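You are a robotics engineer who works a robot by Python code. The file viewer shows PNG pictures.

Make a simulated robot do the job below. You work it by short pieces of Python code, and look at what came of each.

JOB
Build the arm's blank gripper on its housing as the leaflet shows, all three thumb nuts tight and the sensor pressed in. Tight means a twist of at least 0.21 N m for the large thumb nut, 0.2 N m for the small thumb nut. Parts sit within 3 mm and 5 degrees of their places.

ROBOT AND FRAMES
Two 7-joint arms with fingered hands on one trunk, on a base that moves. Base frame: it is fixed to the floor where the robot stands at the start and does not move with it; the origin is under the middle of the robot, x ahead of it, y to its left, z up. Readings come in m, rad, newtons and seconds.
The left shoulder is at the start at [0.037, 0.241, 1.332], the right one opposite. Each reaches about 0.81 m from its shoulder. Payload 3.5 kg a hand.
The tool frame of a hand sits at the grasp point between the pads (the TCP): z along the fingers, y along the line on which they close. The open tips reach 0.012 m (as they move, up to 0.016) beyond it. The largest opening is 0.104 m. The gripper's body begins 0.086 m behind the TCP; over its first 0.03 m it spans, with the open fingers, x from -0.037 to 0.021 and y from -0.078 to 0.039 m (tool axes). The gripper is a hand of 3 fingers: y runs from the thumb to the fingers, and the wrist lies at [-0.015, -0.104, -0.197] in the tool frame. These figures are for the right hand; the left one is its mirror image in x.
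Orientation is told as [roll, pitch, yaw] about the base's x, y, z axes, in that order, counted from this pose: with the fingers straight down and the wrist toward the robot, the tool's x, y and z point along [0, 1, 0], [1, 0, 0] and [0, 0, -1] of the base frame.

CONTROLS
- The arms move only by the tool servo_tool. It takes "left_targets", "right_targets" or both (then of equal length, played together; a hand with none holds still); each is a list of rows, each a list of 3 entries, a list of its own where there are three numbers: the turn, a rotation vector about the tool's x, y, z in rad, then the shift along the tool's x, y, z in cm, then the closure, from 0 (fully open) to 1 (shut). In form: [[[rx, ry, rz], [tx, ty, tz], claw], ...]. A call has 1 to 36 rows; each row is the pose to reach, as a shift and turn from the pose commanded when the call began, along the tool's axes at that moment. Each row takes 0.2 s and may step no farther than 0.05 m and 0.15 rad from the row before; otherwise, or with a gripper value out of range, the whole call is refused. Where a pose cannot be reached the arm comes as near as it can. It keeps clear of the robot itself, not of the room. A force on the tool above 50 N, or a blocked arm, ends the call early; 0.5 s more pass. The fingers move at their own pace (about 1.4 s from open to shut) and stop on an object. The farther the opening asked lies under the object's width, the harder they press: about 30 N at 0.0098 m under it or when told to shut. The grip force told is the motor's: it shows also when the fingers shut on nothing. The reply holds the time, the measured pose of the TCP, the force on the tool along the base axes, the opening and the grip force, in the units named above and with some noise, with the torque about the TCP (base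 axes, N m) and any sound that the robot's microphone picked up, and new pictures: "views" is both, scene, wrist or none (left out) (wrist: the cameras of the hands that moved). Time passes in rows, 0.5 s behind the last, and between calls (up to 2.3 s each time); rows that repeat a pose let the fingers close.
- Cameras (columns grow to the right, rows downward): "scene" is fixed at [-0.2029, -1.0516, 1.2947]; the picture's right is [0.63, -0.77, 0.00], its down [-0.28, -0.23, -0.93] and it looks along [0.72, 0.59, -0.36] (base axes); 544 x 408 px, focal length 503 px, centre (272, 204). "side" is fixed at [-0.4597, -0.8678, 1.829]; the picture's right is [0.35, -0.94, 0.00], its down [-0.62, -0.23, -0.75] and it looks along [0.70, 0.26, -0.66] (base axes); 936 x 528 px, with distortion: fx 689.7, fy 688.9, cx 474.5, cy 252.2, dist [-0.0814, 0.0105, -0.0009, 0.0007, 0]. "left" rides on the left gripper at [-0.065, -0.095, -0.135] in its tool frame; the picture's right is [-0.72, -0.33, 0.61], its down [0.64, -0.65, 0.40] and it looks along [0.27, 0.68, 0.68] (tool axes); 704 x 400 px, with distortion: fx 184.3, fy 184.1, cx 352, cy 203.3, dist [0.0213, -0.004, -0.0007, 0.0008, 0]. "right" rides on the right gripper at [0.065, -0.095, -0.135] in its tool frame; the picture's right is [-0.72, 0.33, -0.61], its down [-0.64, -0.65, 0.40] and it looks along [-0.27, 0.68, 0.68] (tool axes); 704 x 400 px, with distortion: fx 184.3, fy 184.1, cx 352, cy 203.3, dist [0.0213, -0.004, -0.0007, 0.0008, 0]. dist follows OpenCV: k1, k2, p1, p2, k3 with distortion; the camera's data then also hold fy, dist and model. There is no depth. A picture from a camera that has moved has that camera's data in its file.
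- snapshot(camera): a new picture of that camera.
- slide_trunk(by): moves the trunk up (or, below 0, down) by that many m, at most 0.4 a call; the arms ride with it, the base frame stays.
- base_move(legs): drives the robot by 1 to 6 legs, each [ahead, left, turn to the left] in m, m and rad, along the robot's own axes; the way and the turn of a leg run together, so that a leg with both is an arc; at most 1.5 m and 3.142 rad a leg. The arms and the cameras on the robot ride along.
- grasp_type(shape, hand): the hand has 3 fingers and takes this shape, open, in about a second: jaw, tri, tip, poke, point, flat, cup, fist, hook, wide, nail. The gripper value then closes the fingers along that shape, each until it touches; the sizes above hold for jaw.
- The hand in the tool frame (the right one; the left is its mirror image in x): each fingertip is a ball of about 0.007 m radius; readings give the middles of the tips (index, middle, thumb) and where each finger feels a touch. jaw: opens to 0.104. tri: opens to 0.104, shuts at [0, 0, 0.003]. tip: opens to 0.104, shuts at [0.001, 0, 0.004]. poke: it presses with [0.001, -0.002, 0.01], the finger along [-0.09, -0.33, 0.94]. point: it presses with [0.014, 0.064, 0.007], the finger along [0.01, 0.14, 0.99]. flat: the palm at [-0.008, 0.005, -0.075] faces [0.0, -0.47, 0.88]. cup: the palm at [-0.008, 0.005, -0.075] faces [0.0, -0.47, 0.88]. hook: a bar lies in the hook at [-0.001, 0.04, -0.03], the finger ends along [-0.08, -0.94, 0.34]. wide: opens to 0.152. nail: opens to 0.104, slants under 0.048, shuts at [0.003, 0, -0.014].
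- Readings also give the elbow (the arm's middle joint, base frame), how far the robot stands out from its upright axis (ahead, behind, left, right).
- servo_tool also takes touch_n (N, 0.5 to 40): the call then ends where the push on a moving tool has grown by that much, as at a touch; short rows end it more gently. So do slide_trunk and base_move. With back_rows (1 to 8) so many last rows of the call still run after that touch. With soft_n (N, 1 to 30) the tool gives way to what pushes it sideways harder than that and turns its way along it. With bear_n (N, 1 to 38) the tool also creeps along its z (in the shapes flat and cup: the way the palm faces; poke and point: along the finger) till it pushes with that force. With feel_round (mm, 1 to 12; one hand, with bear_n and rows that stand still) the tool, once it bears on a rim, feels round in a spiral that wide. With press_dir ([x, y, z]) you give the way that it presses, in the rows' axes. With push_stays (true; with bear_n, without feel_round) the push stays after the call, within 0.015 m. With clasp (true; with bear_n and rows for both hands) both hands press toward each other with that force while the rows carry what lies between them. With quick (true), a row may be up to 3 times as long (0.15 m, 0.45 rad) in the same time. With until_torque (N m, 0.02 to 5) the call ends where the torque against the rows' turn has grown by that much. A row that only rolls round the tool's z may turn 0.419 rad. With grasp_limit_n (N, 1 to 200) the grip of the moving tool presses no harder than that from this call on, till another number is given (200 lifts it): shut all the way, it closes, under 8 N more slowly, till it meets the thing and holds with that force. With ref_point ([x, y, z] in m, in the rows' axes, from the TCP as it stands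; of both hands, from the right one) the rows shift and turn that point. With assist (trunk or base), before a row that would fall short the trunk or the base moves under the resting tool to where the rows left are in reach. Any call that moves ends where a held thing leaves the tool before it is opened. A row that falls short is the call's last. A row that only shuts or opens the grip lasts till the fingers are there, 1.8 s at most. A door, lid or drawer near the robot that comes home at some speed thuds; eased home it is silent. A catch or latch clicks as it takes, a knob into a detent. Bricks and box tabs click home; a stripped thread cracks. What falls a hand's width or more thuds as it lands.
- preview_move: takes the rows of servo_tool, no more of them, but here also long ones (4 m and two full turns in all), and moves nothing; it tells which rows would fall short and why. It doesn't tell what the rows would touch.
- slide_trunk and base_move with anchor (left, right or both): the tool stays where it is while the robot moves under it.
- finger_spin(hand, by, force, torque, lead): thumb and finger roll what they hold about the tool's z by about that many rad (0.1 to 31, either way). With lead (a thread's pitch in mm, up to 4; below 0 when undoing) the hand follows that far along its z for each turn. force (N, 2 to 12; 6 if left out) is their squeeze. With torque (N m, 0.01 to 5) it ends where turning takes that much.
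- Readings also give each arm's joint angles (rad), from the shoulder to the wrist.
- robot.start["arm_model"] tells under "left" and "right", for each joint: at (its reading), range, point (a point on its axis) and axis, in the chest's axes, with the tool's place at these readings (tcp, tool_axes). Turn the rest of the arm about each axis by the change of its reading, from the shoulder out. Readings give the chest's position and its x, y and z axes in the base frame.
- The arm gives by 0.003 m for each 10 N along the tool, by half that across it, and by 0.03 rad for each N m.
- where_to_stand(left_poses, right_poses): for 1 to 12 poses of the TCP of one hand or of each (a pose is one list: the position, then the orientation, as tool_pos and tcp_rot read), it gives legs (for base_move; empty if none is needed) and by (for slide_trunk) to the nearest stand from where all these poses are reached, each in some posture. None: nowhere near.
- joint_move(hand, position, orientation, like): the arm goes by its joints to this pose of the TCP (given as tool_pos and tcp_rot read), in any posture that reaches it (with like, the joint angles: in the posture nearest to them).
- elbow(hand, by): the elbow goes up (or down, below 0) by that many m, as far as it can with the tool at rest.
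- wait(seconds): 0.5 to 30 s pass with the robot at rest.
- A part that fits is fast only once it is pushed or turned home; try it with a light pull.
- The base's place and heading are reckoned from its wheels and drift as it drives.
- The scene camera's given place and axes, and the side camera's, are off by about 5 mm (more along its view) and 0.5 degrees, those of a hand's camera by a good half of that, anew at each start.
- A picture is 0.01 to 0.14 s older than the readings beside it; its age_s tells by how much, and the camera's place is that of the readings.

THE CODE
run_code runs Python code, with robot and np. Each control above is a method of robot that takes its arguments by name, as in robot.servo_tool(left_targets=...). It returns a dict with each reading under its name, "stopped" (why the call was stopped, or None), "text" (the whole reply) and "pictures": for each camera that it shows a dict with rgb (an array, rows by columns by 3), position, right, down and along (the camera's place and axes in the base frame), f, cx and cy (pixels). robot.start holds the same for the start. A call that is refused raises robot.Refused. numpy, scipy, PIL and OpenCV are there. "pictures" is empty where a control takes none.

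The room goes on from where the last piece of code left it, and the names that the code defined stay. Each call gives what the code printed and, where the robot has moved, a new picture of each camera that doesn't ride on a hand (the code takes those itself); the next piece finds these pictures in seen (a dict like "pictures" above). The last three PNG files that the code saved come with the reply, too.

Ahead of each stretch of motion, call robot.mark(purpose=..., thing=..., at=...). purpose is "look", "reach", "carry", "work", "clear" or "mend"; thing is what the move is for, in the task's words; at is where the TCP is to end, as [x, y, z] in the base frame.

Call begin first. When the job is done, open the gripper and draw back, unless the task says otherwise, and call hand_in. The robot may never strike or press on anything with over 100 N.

Request:
begin()

```text
The code runs in /workdir/runs/start0.
t: 0.0
left_tool_pos: [0.4749, -0.0083, 1.2091]
left_tcp_rot: [0.0, 0.0, 0.0]
left_force: [-0.9, -0.5, 0.5]
left_moment: [0.0, -0.01, 0.01]
left_finger_gap: 0.1037
left_gripper_force: 0.1
left_shape: jaw
left_fingertips: [[-0.0054, 0.0583, 0.003], [0.0108, 0.0597, 0.0037], [-0.0001, -0.0589, 0.0018]]
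left_joint angles: [1.815, 0.237, -1.545, 1.765, -2.014, 1.574, -1.621]
left_elbow: [0.332, 0.2853, 1.3912]
right_tool_pos: [0.3144, -0.473, 1.1741]
right_tcp_rot: [0.001, -0.001, 0.001]
right_force: [-0.5, -0.1, 0.5]
right_moment: [0.03, 0.01, -0.03]
right_finger_gap: 0.1035
right_gripper_force: 0.1
right_shape: jaw
right_fingertips: [[0.0062, 0.0583, 0.0031], [-0.0109, 0.0598, 0.0034], [0.0004, -0.0578, 0.0025]]
right_joint angles: [0.185, 2.559, -0.843, 2.244, 0.305, 0.15, 1.859]
right_elbow: [0.0226, -0.4219, 1.5741]
trunk travel left (down, up): [-0.427, 0.327]
robot x, y, heading: [-0.0017, 0.0033, -0.0]
stands out: [0.551, 0.24, 0.334, 0.534]
chest position: [0.0168, 0.0002, 1.3329]
chest axes: [[0.9988, 0.0, -0.0484], [0.0, 1.0, 0.0], [0.0484, 0.0, 0.9988]]
at 0 s; pictures: scene, side
```

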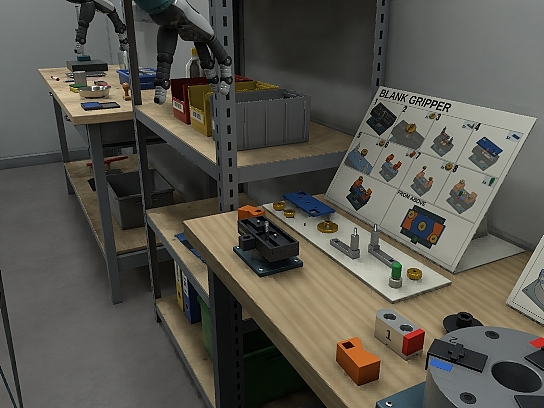

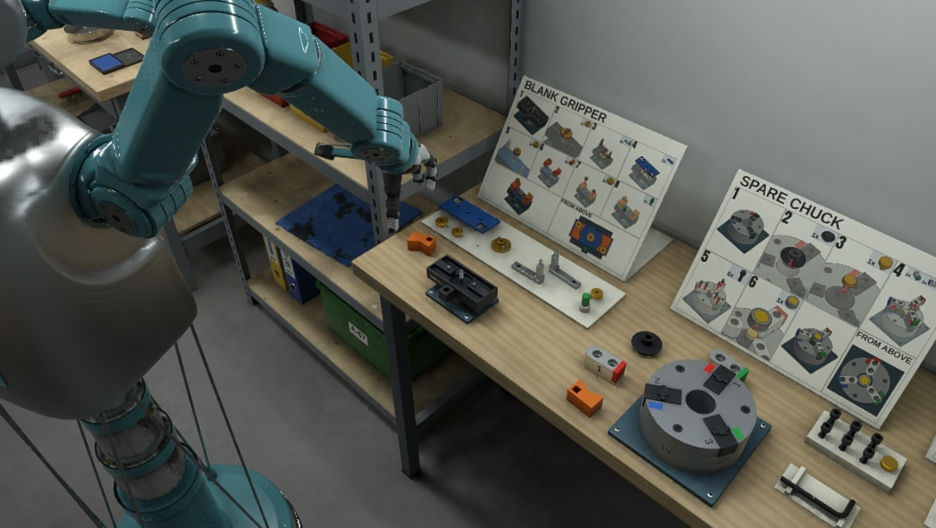

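```python
import cv2, os
from PIL import Image
print(robot.start.keys())
P=robot.start['pictures']
for k,v in P.items():
    print(k,{kk:(vv if kk!='rgb' else vv.shape) for kk,vv in v.items()})
def save(img,name,box=None,s=1):
    a=img
    if box: a=a[box[1]:box[3],box[0]:box[2]]
    if s!=1: a=cv2.resize(a,None,fx=s,fy=s,interpolation=cv2.INTER_CUBIC)
    Image.fromarray(a).save(name)
L=robot.snapshot(camera='left'); R=robot.snapshot(camera='right')
print(L.keys())
print(L['text'])
save(L['pictures']['left']['rgb'],'l.png',s=2)
save(R['pictures']['right']['rgb'],'r.png',s=2)
save(P['side']['rgb'],'a.png',(470,60,700,290),5)
print(robot.start['arm_model'])
```

```text
dict_keys(['stopped', 'text', 't', 'left_tool_pos', 'left_tcp_rot', 'left_force', 'left_moment', 'left_finger_gap', 'left_gripper_force', 'left_shape', 'left_fingertips', 'left_joint angles', 'left_elbow', 'right_tool_pos', 'right_tcp_rot', 'right_force', 'right_moment', 'right_finger_gap', 'right_gripper_force', 'right_shape', 'right_fingertips', 'right_joint angles', 'right_elbow', 'trunk travel left (down, up)', 'robot x, y, heading', 'stands out', 'chest position', 'chest axes', 'pictures', 'arm_model'])
scene {'position': array([-0.2029, -1.0516,  1.2947]), 'right': array([ 0.6337, -0.7736,  0.    ]), 'down': array([-0.2803, -0.2296, -0.9321]), 'along': array([ 0.7211,  0.5906, -0.3623]), 'f': 503.1, 'cx': 272.0, 'cy': 204.0, 'age_s': 0.06, 'rgb': (408, 544, 3)}
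right {'position': array([ 0.2187, -0.4074,  1.3112]), 'right': array([ 0.3262, -0.7194,  0.6132]), 'down': array([-0.6527, -0.6406, -0.4044]), 'along': array([ 0.6838, -0.2683, -0.6785]), 'f': 184.3, 'cx': 352.0, 'cy': 203.3, 'fy': 184.1, 'dist': array([ 0.0213, -0.004 , -0.0007,  0.0008,  0.    ]), 'model': 'radial', 'age_s': 0.035, 'rgb': (400, 704, 3)}
left {'position': array([ 0.3803, -0.0729,  1.3442]), 'right': array([-0.3256, -0.7185, -0.6145]), 'down': array([-0.6523,  0.6413, -0.4042]), 'along': array([ 0.6845,  0.2692, -0.6775]), 'f': 184.3, 'cx': 352.0, 'cy': 203.3, 'fy': 184.1, 'dist': array([ 0.0213, -0.004 , -0.0007,  0.0008,  0.    ]), 'model': 'radial', 'age_s': 0.017, 'rgb': (400, 704, 3)}
side {'position': array([-0.4597, -0.8678,  1.829 ]), 'right': array([ 0.346 , -0.9382,  0.    ]), 'down': array([-0.6201, -0.2287, -0.7505]), 'along': array([ 0.7041,  0.2596, -0.6609]), 'f': 689.7, 'cx': 474.5, 'cy': 252.2, 'fy': 688.9, 'dist': array([-0.0814,  0.0105, -0.0009,  0.0007,  0.    ]), 'model': 'radial', 'age_s': 0.099, 'rgb': (528, 936, 3)}
dict_keys(['stopped', 'text', 'taken', 'pictures'])
taken
{'left': {'at': [1.81567, 0.23789, -1.54497, 1.7647, -2.01463, 1.57446, -1.62124], 'range': [[-1.15192, 2.96706], [-0.40143, 2.56563], [-2.56563, 2.56563], [0.03491, 2.51327], [-2.86234, 2.86234], [-2.00713, 2.00713], [-3.00197, 3.00197]], 'point': [[0.02, 0.1735, 0.0], [0.02, 0.2405, 0.0], [0.1053, 0.2618, 0.0213], [0.3107, 0.2837, 0.0734], [0.3418, 0.196, 0.0837], [0.3487, 0.0069, 0.0903], [0.3839, 0.0069, 0.0481]], 'axis': [[0.0, -1.0, 0.0], [-0.2425, 0.0, 0.9702], [-0.9428, -0.2357, -0.2356], [0.2483, -0.025, -0.9684], [-0.0365, 0.9987, -0.0352], [0.7676, 0.0506, 0.639], [-0.6398, 0.0001, 0.7686]], 'slides': [False, False, False, False, False, False, False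], 'tcp': [0.4626, -0.0082, -0.1016], 'tool_axes': [[0.0, 1.0, -0.0001], [0.9988, 0.0, 0.0484], [0.0484, -0.0001, -0.9988]]}, 'right': {'at': [0.18431, 2.559, -0.84264, 2.24502, 0.30613, 0.15062, 1.85808], 'range': [[-1.15192, 2.96706], [-0.40143, 2.56563], [-2.56563, 2.56563], [0.03491, 2.51327], [-2.86234, 2.86234], [-2.00713, 2.00713], [-3.00197, 3.00197]], 'point': [[0.02, -0.1735, 0.0], [0.02, -0.2405, 0.0], [0.0062, -0.2903, 0.0743], [-0.0052, -0.4244, 0.2395], [0.0637, -0.4607, 0.1876], [0.1897, -0.4878, 0.0489], [0.2249, -0.4878, 0.0066]], 'axis': [[0.0, -1.0, 0.0], [-0.9831, 0.0, -0.1832], [-0.153, -0.5501, 0.8209], [0.6667, 0.5557, 0.4967], [0.6654, -0.1434, -0.7326], [0.7369, 0.2831, 0.6138], [0.6399, 0.0006, -0.7685]], 'slides': [False, False, False, False, False, False, False], 'tcp': [0.3036, -0.4726, -0.143], 'tool_axes': [[-0.0003, 1.0, 0.0006], [0.9988, 0.0002, 0.0486], [0.0486, 0.0006, -0.9988]]}}
at 0 s; pictures: l.png, r.png, a.png
```

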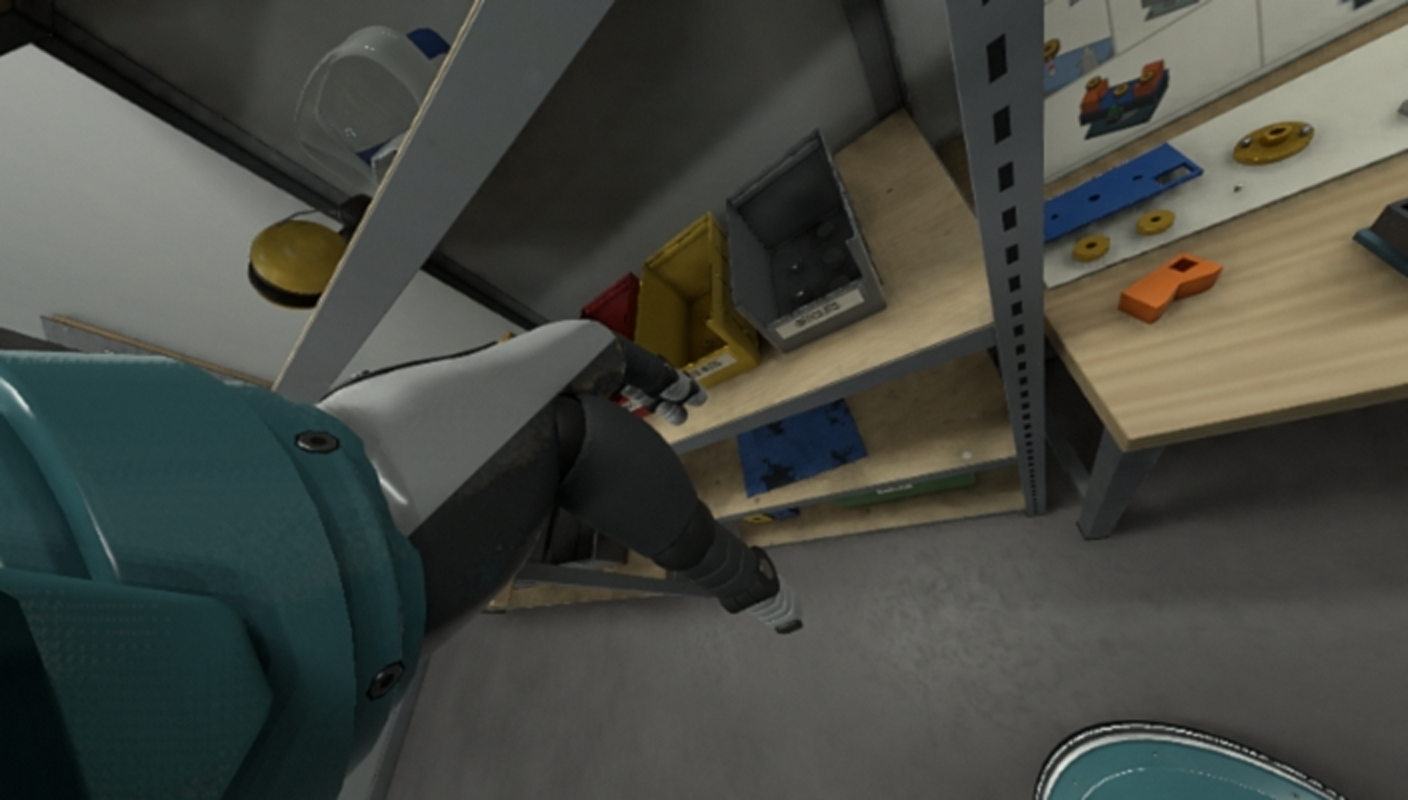

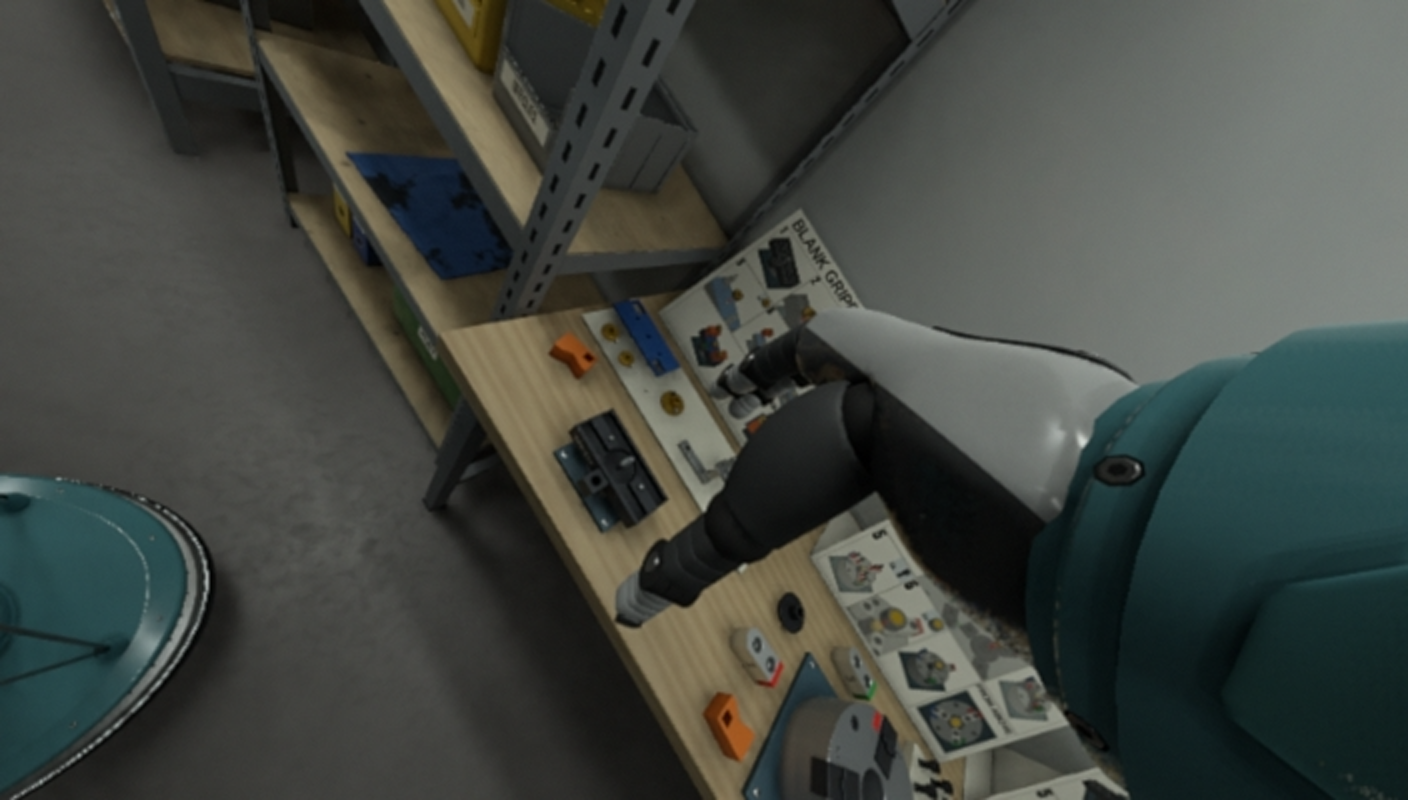

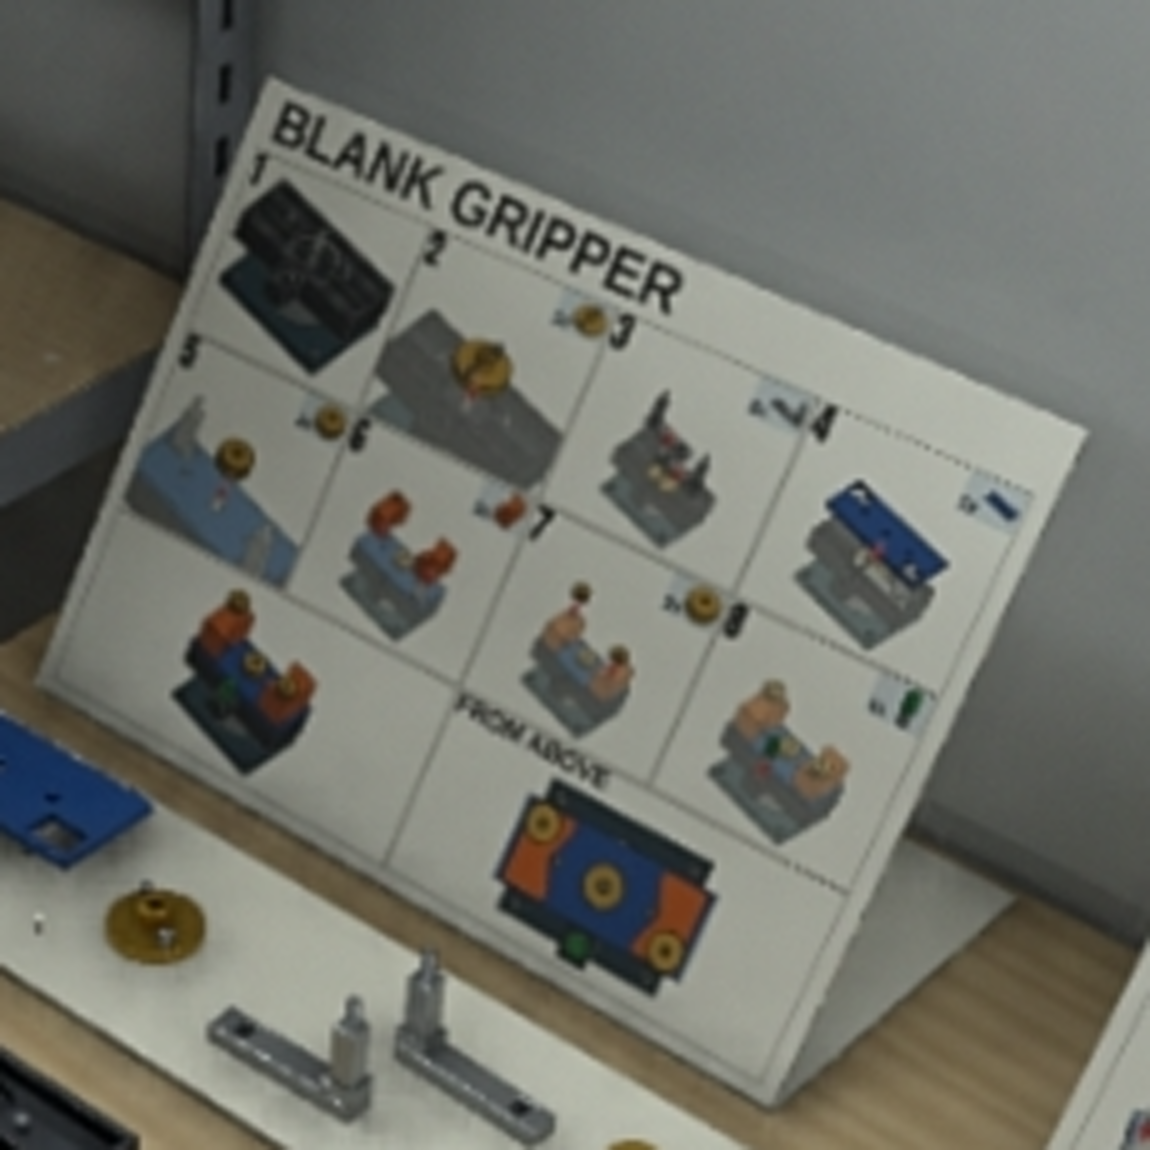

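```python
def avg(cam,n=8):
    acc=None
    for i in range(n):
        p=robot.snapshot(camera=cam)['pictures'][cam]
        acc=p['rgb'].astype(np.float32) if acc is None else acc+p['rgb']
    q=dict(p); q['rgbf']=acc/n; q['rgb']=np.clip(acc/n+0.5,0,255).astype(np.uint8)
    return q
S0=avg('scene',12); D0=avg('side',12); R0=avg('right',8); L0=avg('left',8)
def gam(a,g=0.7): return (255*(a/255.)**g).astype(np.uint8)
save(gam(S0['rgb']),'a.png',(320,80,544,290),6)
save(gam(S0['rgb']),'b.png',(220,180,440,310),7)
save(gam(D0['rgb']),'c.png',(395,185,635,335),6)
```

```text
at 0 s; pictures: a.png, b.png, c.png
```

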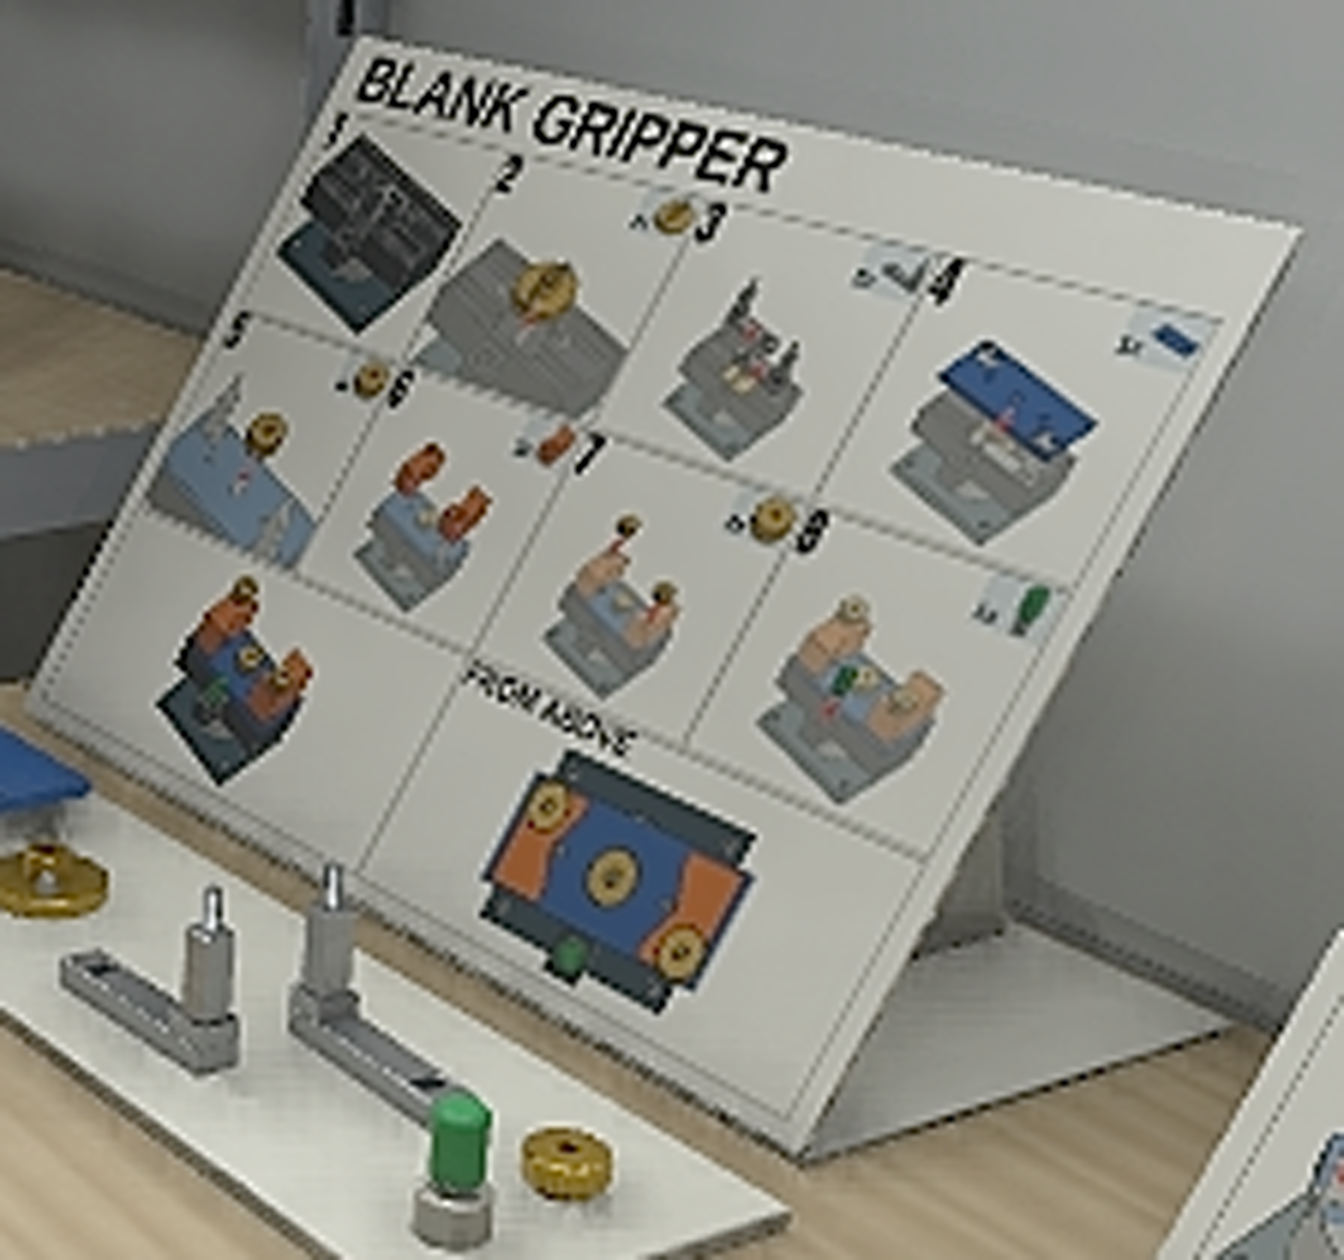

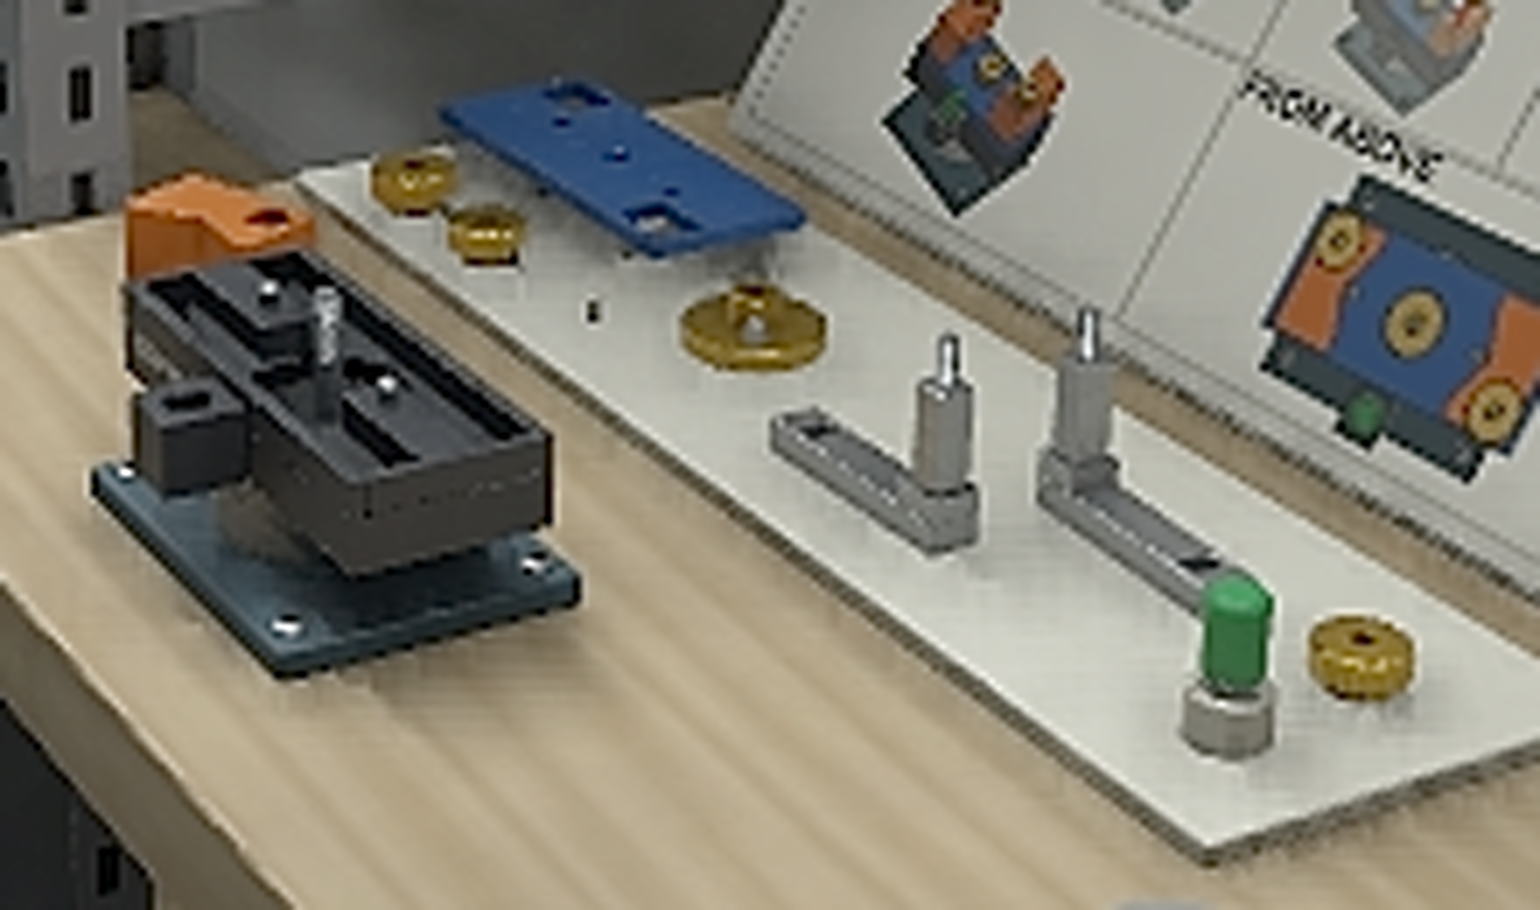

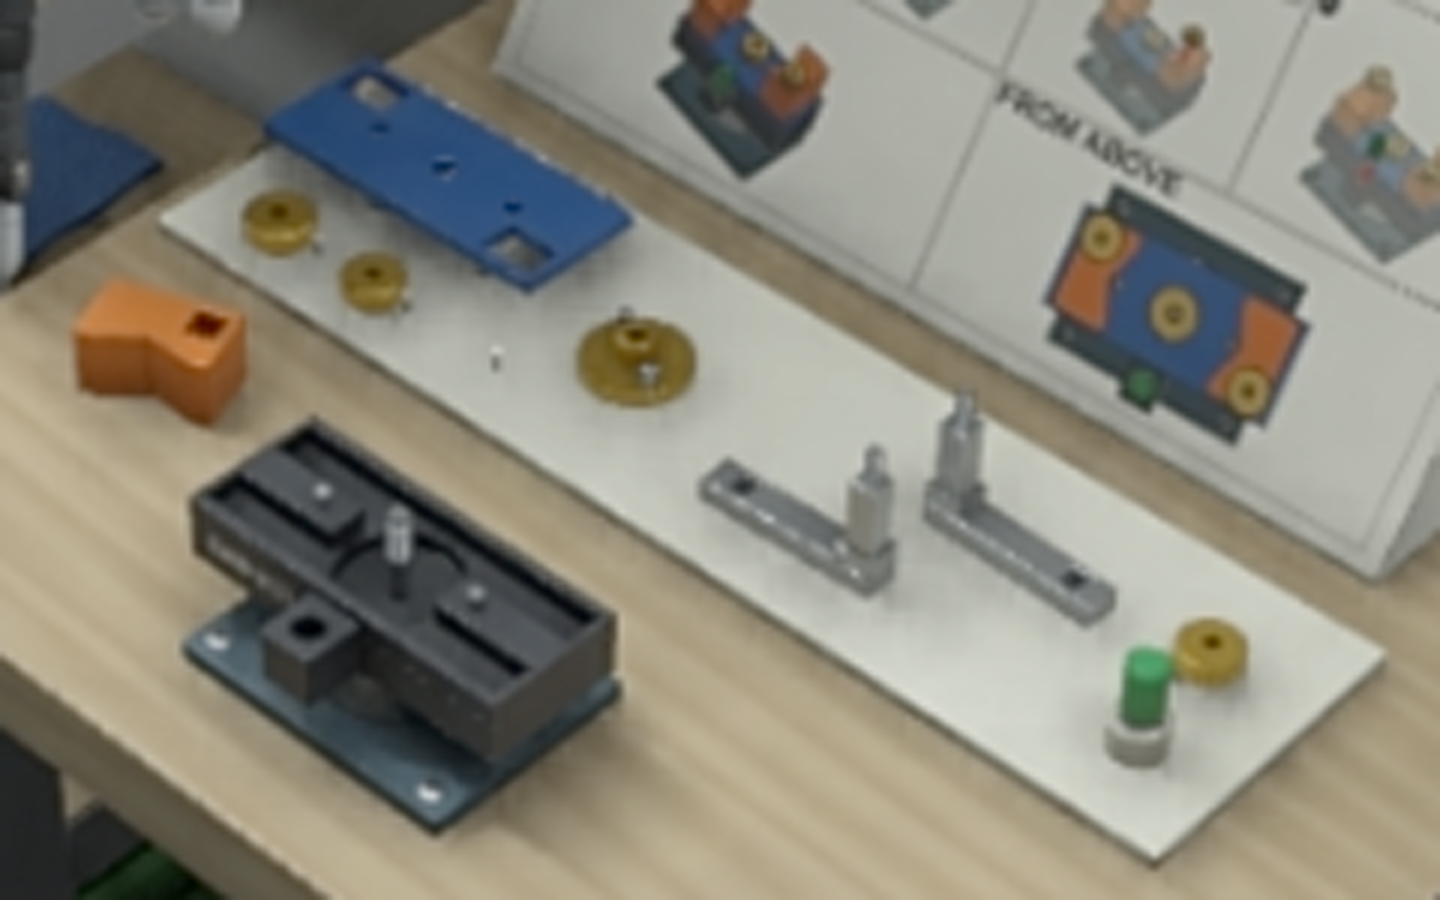

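```python
from scipy.spatial.transform import Rotation as Rot
from scipy.optimize import least_squares
np.set_printoptions(precision=4,suppress=True,linewidth=160)
def Kof(p): return np.array([[p['f'],0,p['cx']],[0,p.get('fy',p['f']),p['cy']],[0,0,1.]])
def Dof(p): return np.array(p.get('dist',np.zeros(5)),float)
def Rof(p):
    M=np.array([p['right'],p['down'],p['along']],float)
    u,s,vt=np.linalg.svd(M); return u@vt
def proj(p,X):
    X=np.atleast_2d(np.array(X,float)); Xc=(X-p['position'])@Rof(p).T
    x=Xc[:,0]/Xc[:,2]; y=Xc[:,1]/Xc[:,2]; k1,k2,p1,p2,k3=Dof(p); r2=x*x+y*y
    f=1+k1*r2+k2*r2*r2+k3*r2**3
    xd=x*f+2*p1*x*y+p2*(r2+2*x*x); yd=y*f+p1*(r2+2*y*y)+2*p2*x*y
    K=Kof(p); return np.stack([K[0,0]*xd+K[0,2],K[1,1]*yd+K[1,2]],1)
def ray(p,uv):
    n=cv2.undistortPointsIter(np.array([[uv]],float),Kof(p),Dof(p),None,None,(3,100,1e-10))[0,0]
    d=Rof(p).T@np.array([n[0],n[1],1]); return d/np.linalg.norm(d)
def onz(p,uv,z):
    d=ray(p,uv); return p['position']+d*(z-p['position'][2])/d[2]
def tri(obs):
    A=np.zeros((3,3));b=np.zeros(3)
    for p,uv in obs:
        d=ray(p,uv); M=np.eye(3)-np.outer(d,d); A+=M; b+=M@p['position']
    X=np.linalg.solve(A,b)
    return X,[np.round(proj(p,X)[0]-uv,1) for p,uv in obs]
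def cs(x,y): return np.array([220+(x+.5)/7-.5,180+(y+.5)/7-.5])
def cd(x,y): return np.array([395+(x+.5)/6-.5,185+(y+.5)/6-.5])
pts={'stud':((327,290),(398,510)),'dowL':((268,290),(322,490)),'dowR':((386,386),(476,596)),'sock':((187,402),(308,627)),
'screwFR':((286,627),(429,792)),'screwFL':((124,472),(215,641)),'hFR':((357,484),(492,708)),'hBR':((550,430),(615,611)),'hFL':((126,287),(192,497)),'hBL':((300,251),(313,419)),
'trayFR':((1210,850),(1154,857)),'trayFL':((295,180),(160,218)),
'nutL':((1363,639),(1212,641)),'nutA':((415,166),(279,211)),'nutB':((486,219),(373,273)),'cam':((755,291),(634,334)),
'sl1':((949,338),(876,451)),'sl2':((1089,311),(965,393)),'sl1h':((815,428),(740,485)),'sl2h':((1197,562),(1075,579)),'sens':((1238,585),(1149,663)),
'covC':((615,154),(444,166)),'covFR':((654,246),(528,285)),'covBR':((806,213),(633,215)),'covFL':((440,108),(263,124)),'covBL':((590,78),(367,60)),'jaw1h':((268,218),(207,324)),'peg':((593,303),(496,351))}
W={}
for k,(a,b) in pts.items():
    X,e=tri([(S0,cs(*a)),(D0,cd(*b))]); W[k]=X; print(k,X,e)
```

```text
stud [ 0.4401 -0.5097  0.9337] [array([-0.8,  0.5]), array([ 0.6, -0.6])]
dowL [ 0.4535 -0.4778  0.9206] [array([-0.7,  0.5]), array([ 0.6, -0.6])]
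dowR [ 0.4238 -0.5423  0.9215] [array([-0.9,  0.6]), array([ 0.7, -0.7])]
sock [ 0.4035 -0.4929  0.9097] [array([-0.9,  0.6]), array([ 0.7, -0.8])]
screwFR [ 0.3871 -0.5399  0.8674] [array([-1. ,  0.7]), array([ 0.7, -0.8])]
screwFL [ 0.4253 -0.4494  0.8681] [array([-0.7,  0.5]), array([ 0.5, -0.6])]
hFR [ 0.3877 -0.5616  0.9133] [array([-1.4,  1. ]), array([ 1.1, -1.1])]
hBR [ 0.4365 -0.5844  0.9173] [array([-0.9,  0.6]), array([ 0.7, -0.7])]
hFL [ 0.442  -0.4363  0.9141] [array([-0.7,  0.5]), array([ 0.5, -0.6])]
hBL [ 0.4884 -0.46    0.9164] [array([-0.5,  0.3]), array([ 0.4, -0.4])]
trayFR [ 0.4425 -0.7642  0.8647] [array([-1.7,  0.9]), array([ 1.3, -1. ])]
trayFL [ 0.6234 -0.3428  0.8678] [array([-0.4,  0.2]), array([ 0.3, -0.3])]
nutL [ 0.5243 -0.7617  0.883 ] [array([-1.4,  0.6]), array([ 1.1, -0.7])]
nutA [ 0.6258 -0.3908  0.8834] [array([-0.7,  0.4]), array([ 0.6, -0.6])]
nutB [ 0.6047 -0.436   0.8832] [array([-0.7,  0.4]), array([ 0.6, -0.6])]
cam [ 0.602  -0.5364  0.8866] [array([-1.1,  0.6]), array([ 1. , -0.8])]
sl1 [ 0.5264 -0.6438  0.928 ] [array([-1.1,  0.6]), array([ 0.9, -0.7])]
sl2 [ 0.5634 -0.6637  0.9287] [array([-1.1,  0.5]), array([ 0.9, -0.6])]
sl1h [ 0.5466 -0.5931  0.8798] [array([-1.1,  0.6]), array([ 0.9, -0.7])]
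sl2h [ 0.538  -0.7119  0.8819] [array([-1. ,  0.5]), array([ 0.8, -0.6])]
sens [ 0.4784 -0.7487  0.9118] [array([-1.6,  0.8]), array([ 1.3, -0.9])]
covC [ 0.6675 -0.4399  0.8871] [array([-0.8,  0.5]), array([ 0.7, -0.6])]
covFR [ 0.6158 -0.4914  0.8849] [array([-0.8,  0.5]), array([ 0.7, -0.6])]
covBR [ 0.6648 -0.5144  0.8864] [array([-0.8,  0.5]), array([ 0.7, -0.6])]
covFL [ 0.6702 -0.3662  0.885 ] [array([-0.7,  0.4]), array([ 0.6, -0.5])]
covBL [ 0.722  -0.389   0.8857] [array([-1.2,  0.7]), array([ 1.1, -0.9])]
jaw1h [ 0.5497 -0.3945  0.8903] [array([-0.5,  0.4]), array([ 0.5, -0.5])]
peg [ 0.5887 -0.4888  0.8746] [array([-0.7,  0.4]), array([ 0.6, -0.5])]
at 0 s; pictures: none, as the robot has not moved
```

```python
def ca(x,y): return np.array([320+(x+.5)/6-.5,80+(y+.5)/6-.5])
def cb(x,y): return np.array([470+(x+.5)/5-.5,60+(y+.5)/5-.5])
cor=[((358,36),(272,76)),((1302,229),(1087,431)),((802,1158),(772,1102)),((22,712),(36,682))]
LC=[]
for a,b in cor:
    X,e=tri([(S0,ca(*a)),(D0,cb(*b))]); LC.append(X); print(X,e)
LC=np.array(LC); print([np.linalg.norm(LC[i]-LC[(i+1)%4]) for i in range(4)])
def rect_quad(p,quad,w,h):
    # quad: 4 pixel corners
    n=cv2.undistortPointsIter(np.array([quad],float),Kof(p),Dof(p),None,None,(3,100,1e-10))[0]
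    H=cv2.getPerspectiveTransform(np.float32([[0,0],[w,0],[w,h],[0,h]]),np.float32(n))
    u,v=np.meshgrid(np.arange(w),np.arange(h)); q=np.stack([u.ravel(),v.ravel(),np.ones(w*h)],1)@H.T
    X=p['position']+(q/q[:,2:3])@Rof(p); m=proj(p,X).astype(np.float32)
    return cv2.remap(p['rgb'],m[:,0].reshape(h,w),m[:,1].reshape(h,w),cv2.INTER_LANCZOS4)
A=rect_quad(S0,[ca(*c[0]) for c in cor],1500,1150); B=rect_quad(D0,[cb(*c[1]) for c in cor],1500,1150)
save(gam(A),'a.png'); save(gam(B),'b.png')
```

```text
[ 0.877  -0.4901  1.1275] [array([ 0.1, -0.1]), array([-0.1,  0.1])]
[ 0.7166 -0.8643  1.1252] [array([-0.9,  0.3]), array([ 0.7, -0.2])]
[ 0.5932 -0.8047  0.8657] [array([-1.1,  0.4]), array([ 0.8, -0.5])]
[ 0.7533 -0.427   0.8677] [array([-0.4,  0.2]), array([ 0.3, -0.3])]
[np.float64(0.4071112891426045), np.float64(0.2934219563338876), np.float64(0.4101770394272556), np.float64(0.29460445717178374)]
Traceback (most recent call last):
  File "code4", line 16, in <module>
    A=rect_quad(S0,[ca(*c[0]) for c in cor],1500,1150); B=rect_quad(D0,[cb(*c[1]) for c in cor],1500,1150)
  File "code4", line 12, in rect_quad
    H=cv2.getPerspectiveTransform(np.float32([[0,0],[w,0],[w,h],[0,h]]),np.float32(n))
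cv2.error: OpenCV(4.12.0) /io/opencv/modules/imgproc/src/imgwarp.cpp:3565: error: (-215:Assertion failed) src.checkVector(2, CV_32F) == 4 && dst.checkVector(2, CV_32F) == 4 in function 'getPerspectiveTransform'
at 0 s; pictures: none, as the robot has not moved
```

```python
def rect_quad(p,quad,w,h):
    n=cv2.undistortPointsIter(np.array(quad,float).reshape(-1,1,2),Kof(p),Dof(p),None,None,(3,100,1e-10)).reshape(4,2)
    H=cv2.getPerspectiveTransform(np.float32([[0,0],[w,0],[w,h],[0,h]]),np.float32(n))
    u,v=np.meshgrid(np.arange(w),np.arange(h)); q=np.stack([u.ravel(),v.ravel(),np.ones(w*h)],1)@H.T
    X=p['position']+(q/q[:,2:3])@Rof(p); m=proj(p,X).astype(np.float32)
    return cv2.remap(p['rgb'],m[:,0].reshape(h,w),m[:,1].reshape(h,w),cv2.INTER_LANCZOS4)
A=rect_quad(S0,[ca(*c[0]) for c in cor],1560,1120); B=rect_quad(D0,[cb(*c[1]) for c in cor],1560,1120)
save(gam(A),'a.png'); save(gam(B),'b.png')
```

```text
at 0 s; pictures: a.png, b.png
```

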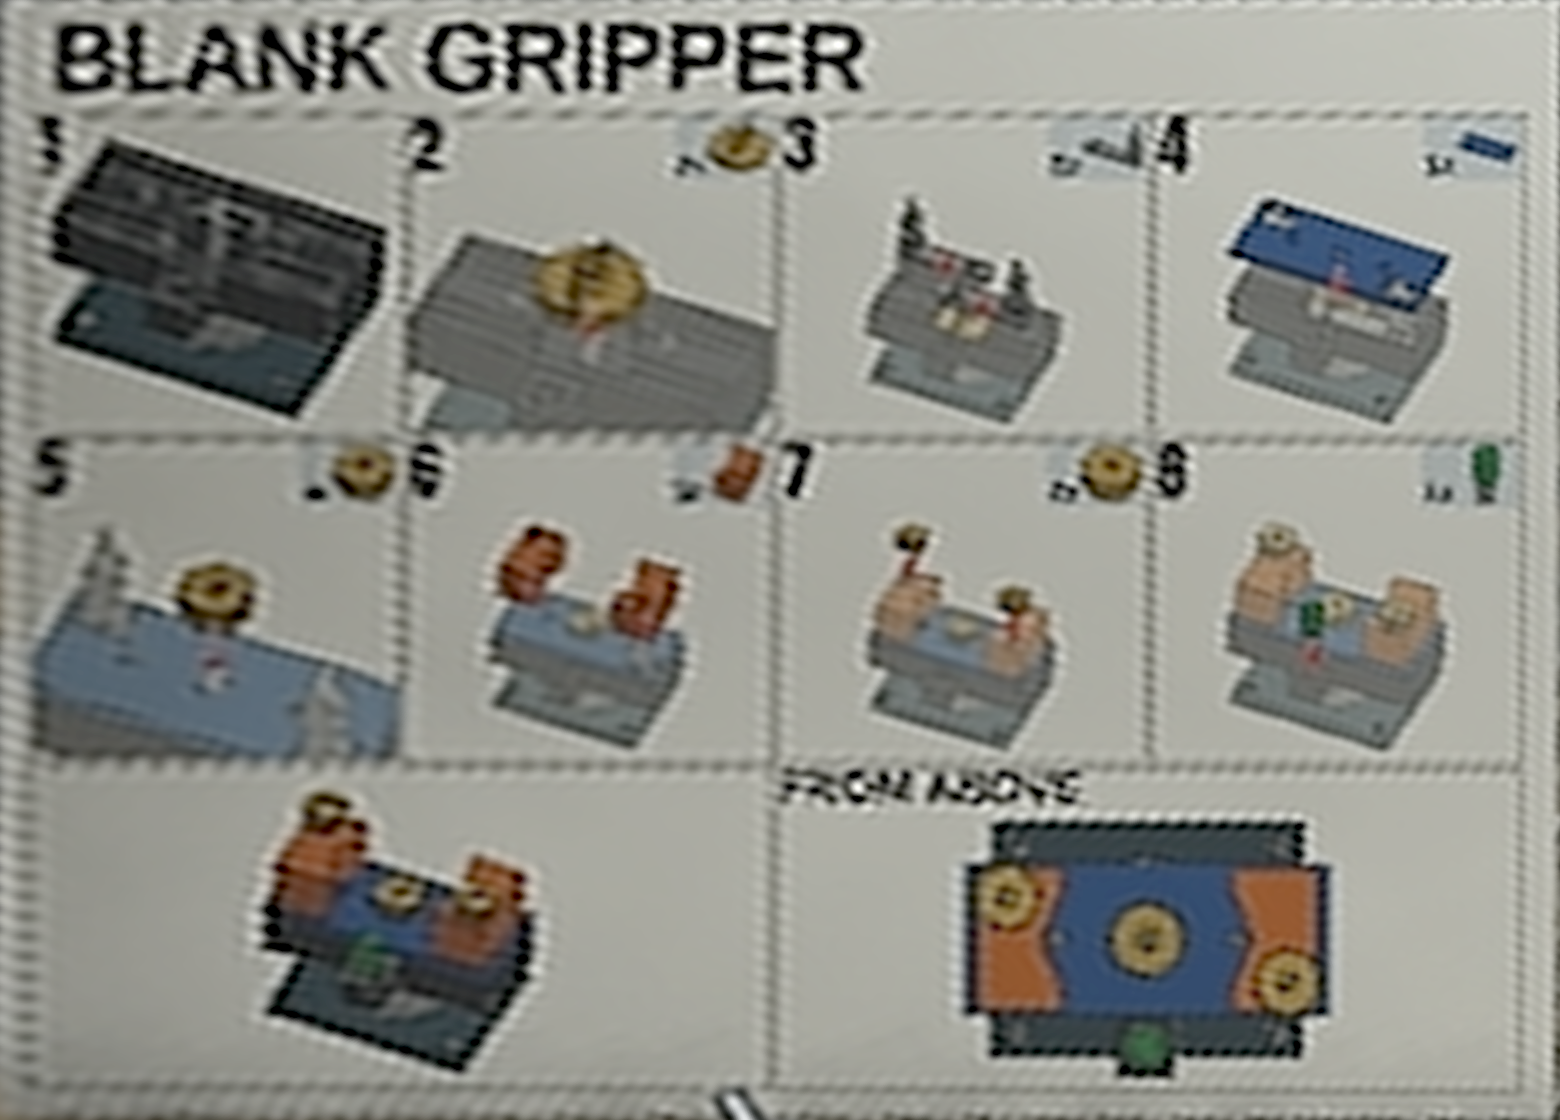

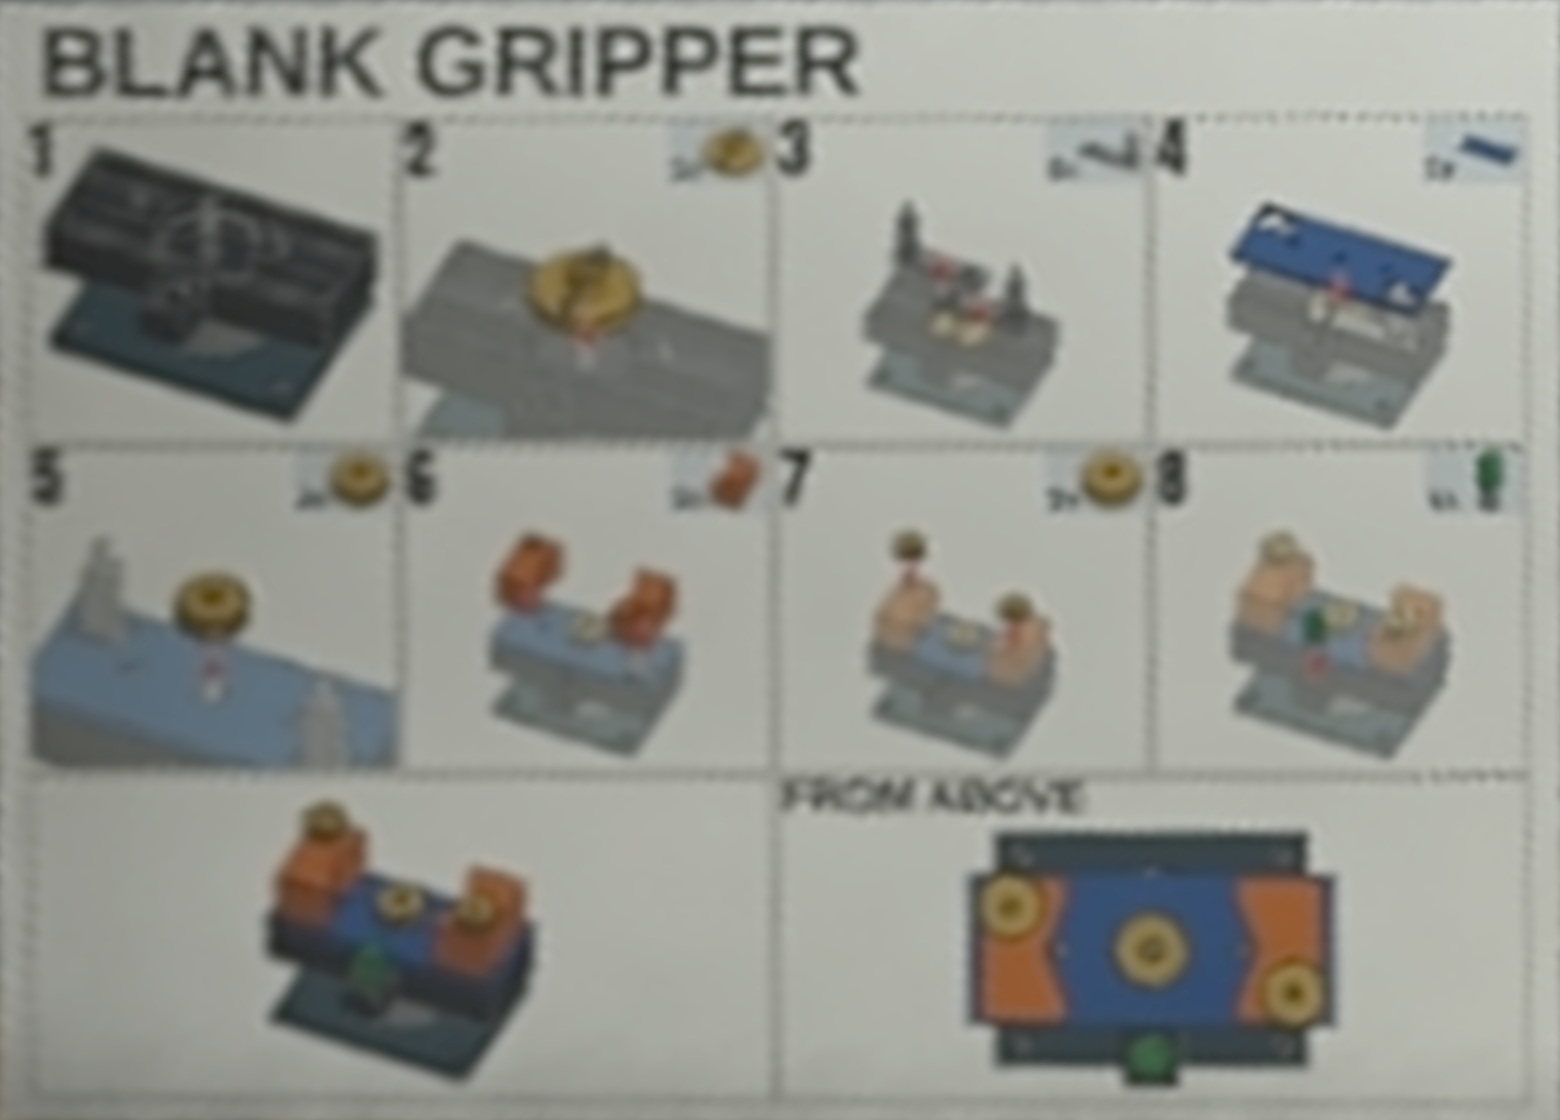

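```python
save(gam(S0['rgb']),'a.png',(100,0,400,300),4)
save(gam(D0['rgb']),'b.png',(200,0,560,330),4)
save(gam(R0['rgb']),'c.png',(200,80,420,400),4)
```

```text
at 0 s; pictures: a.png, b.png, c.png
```

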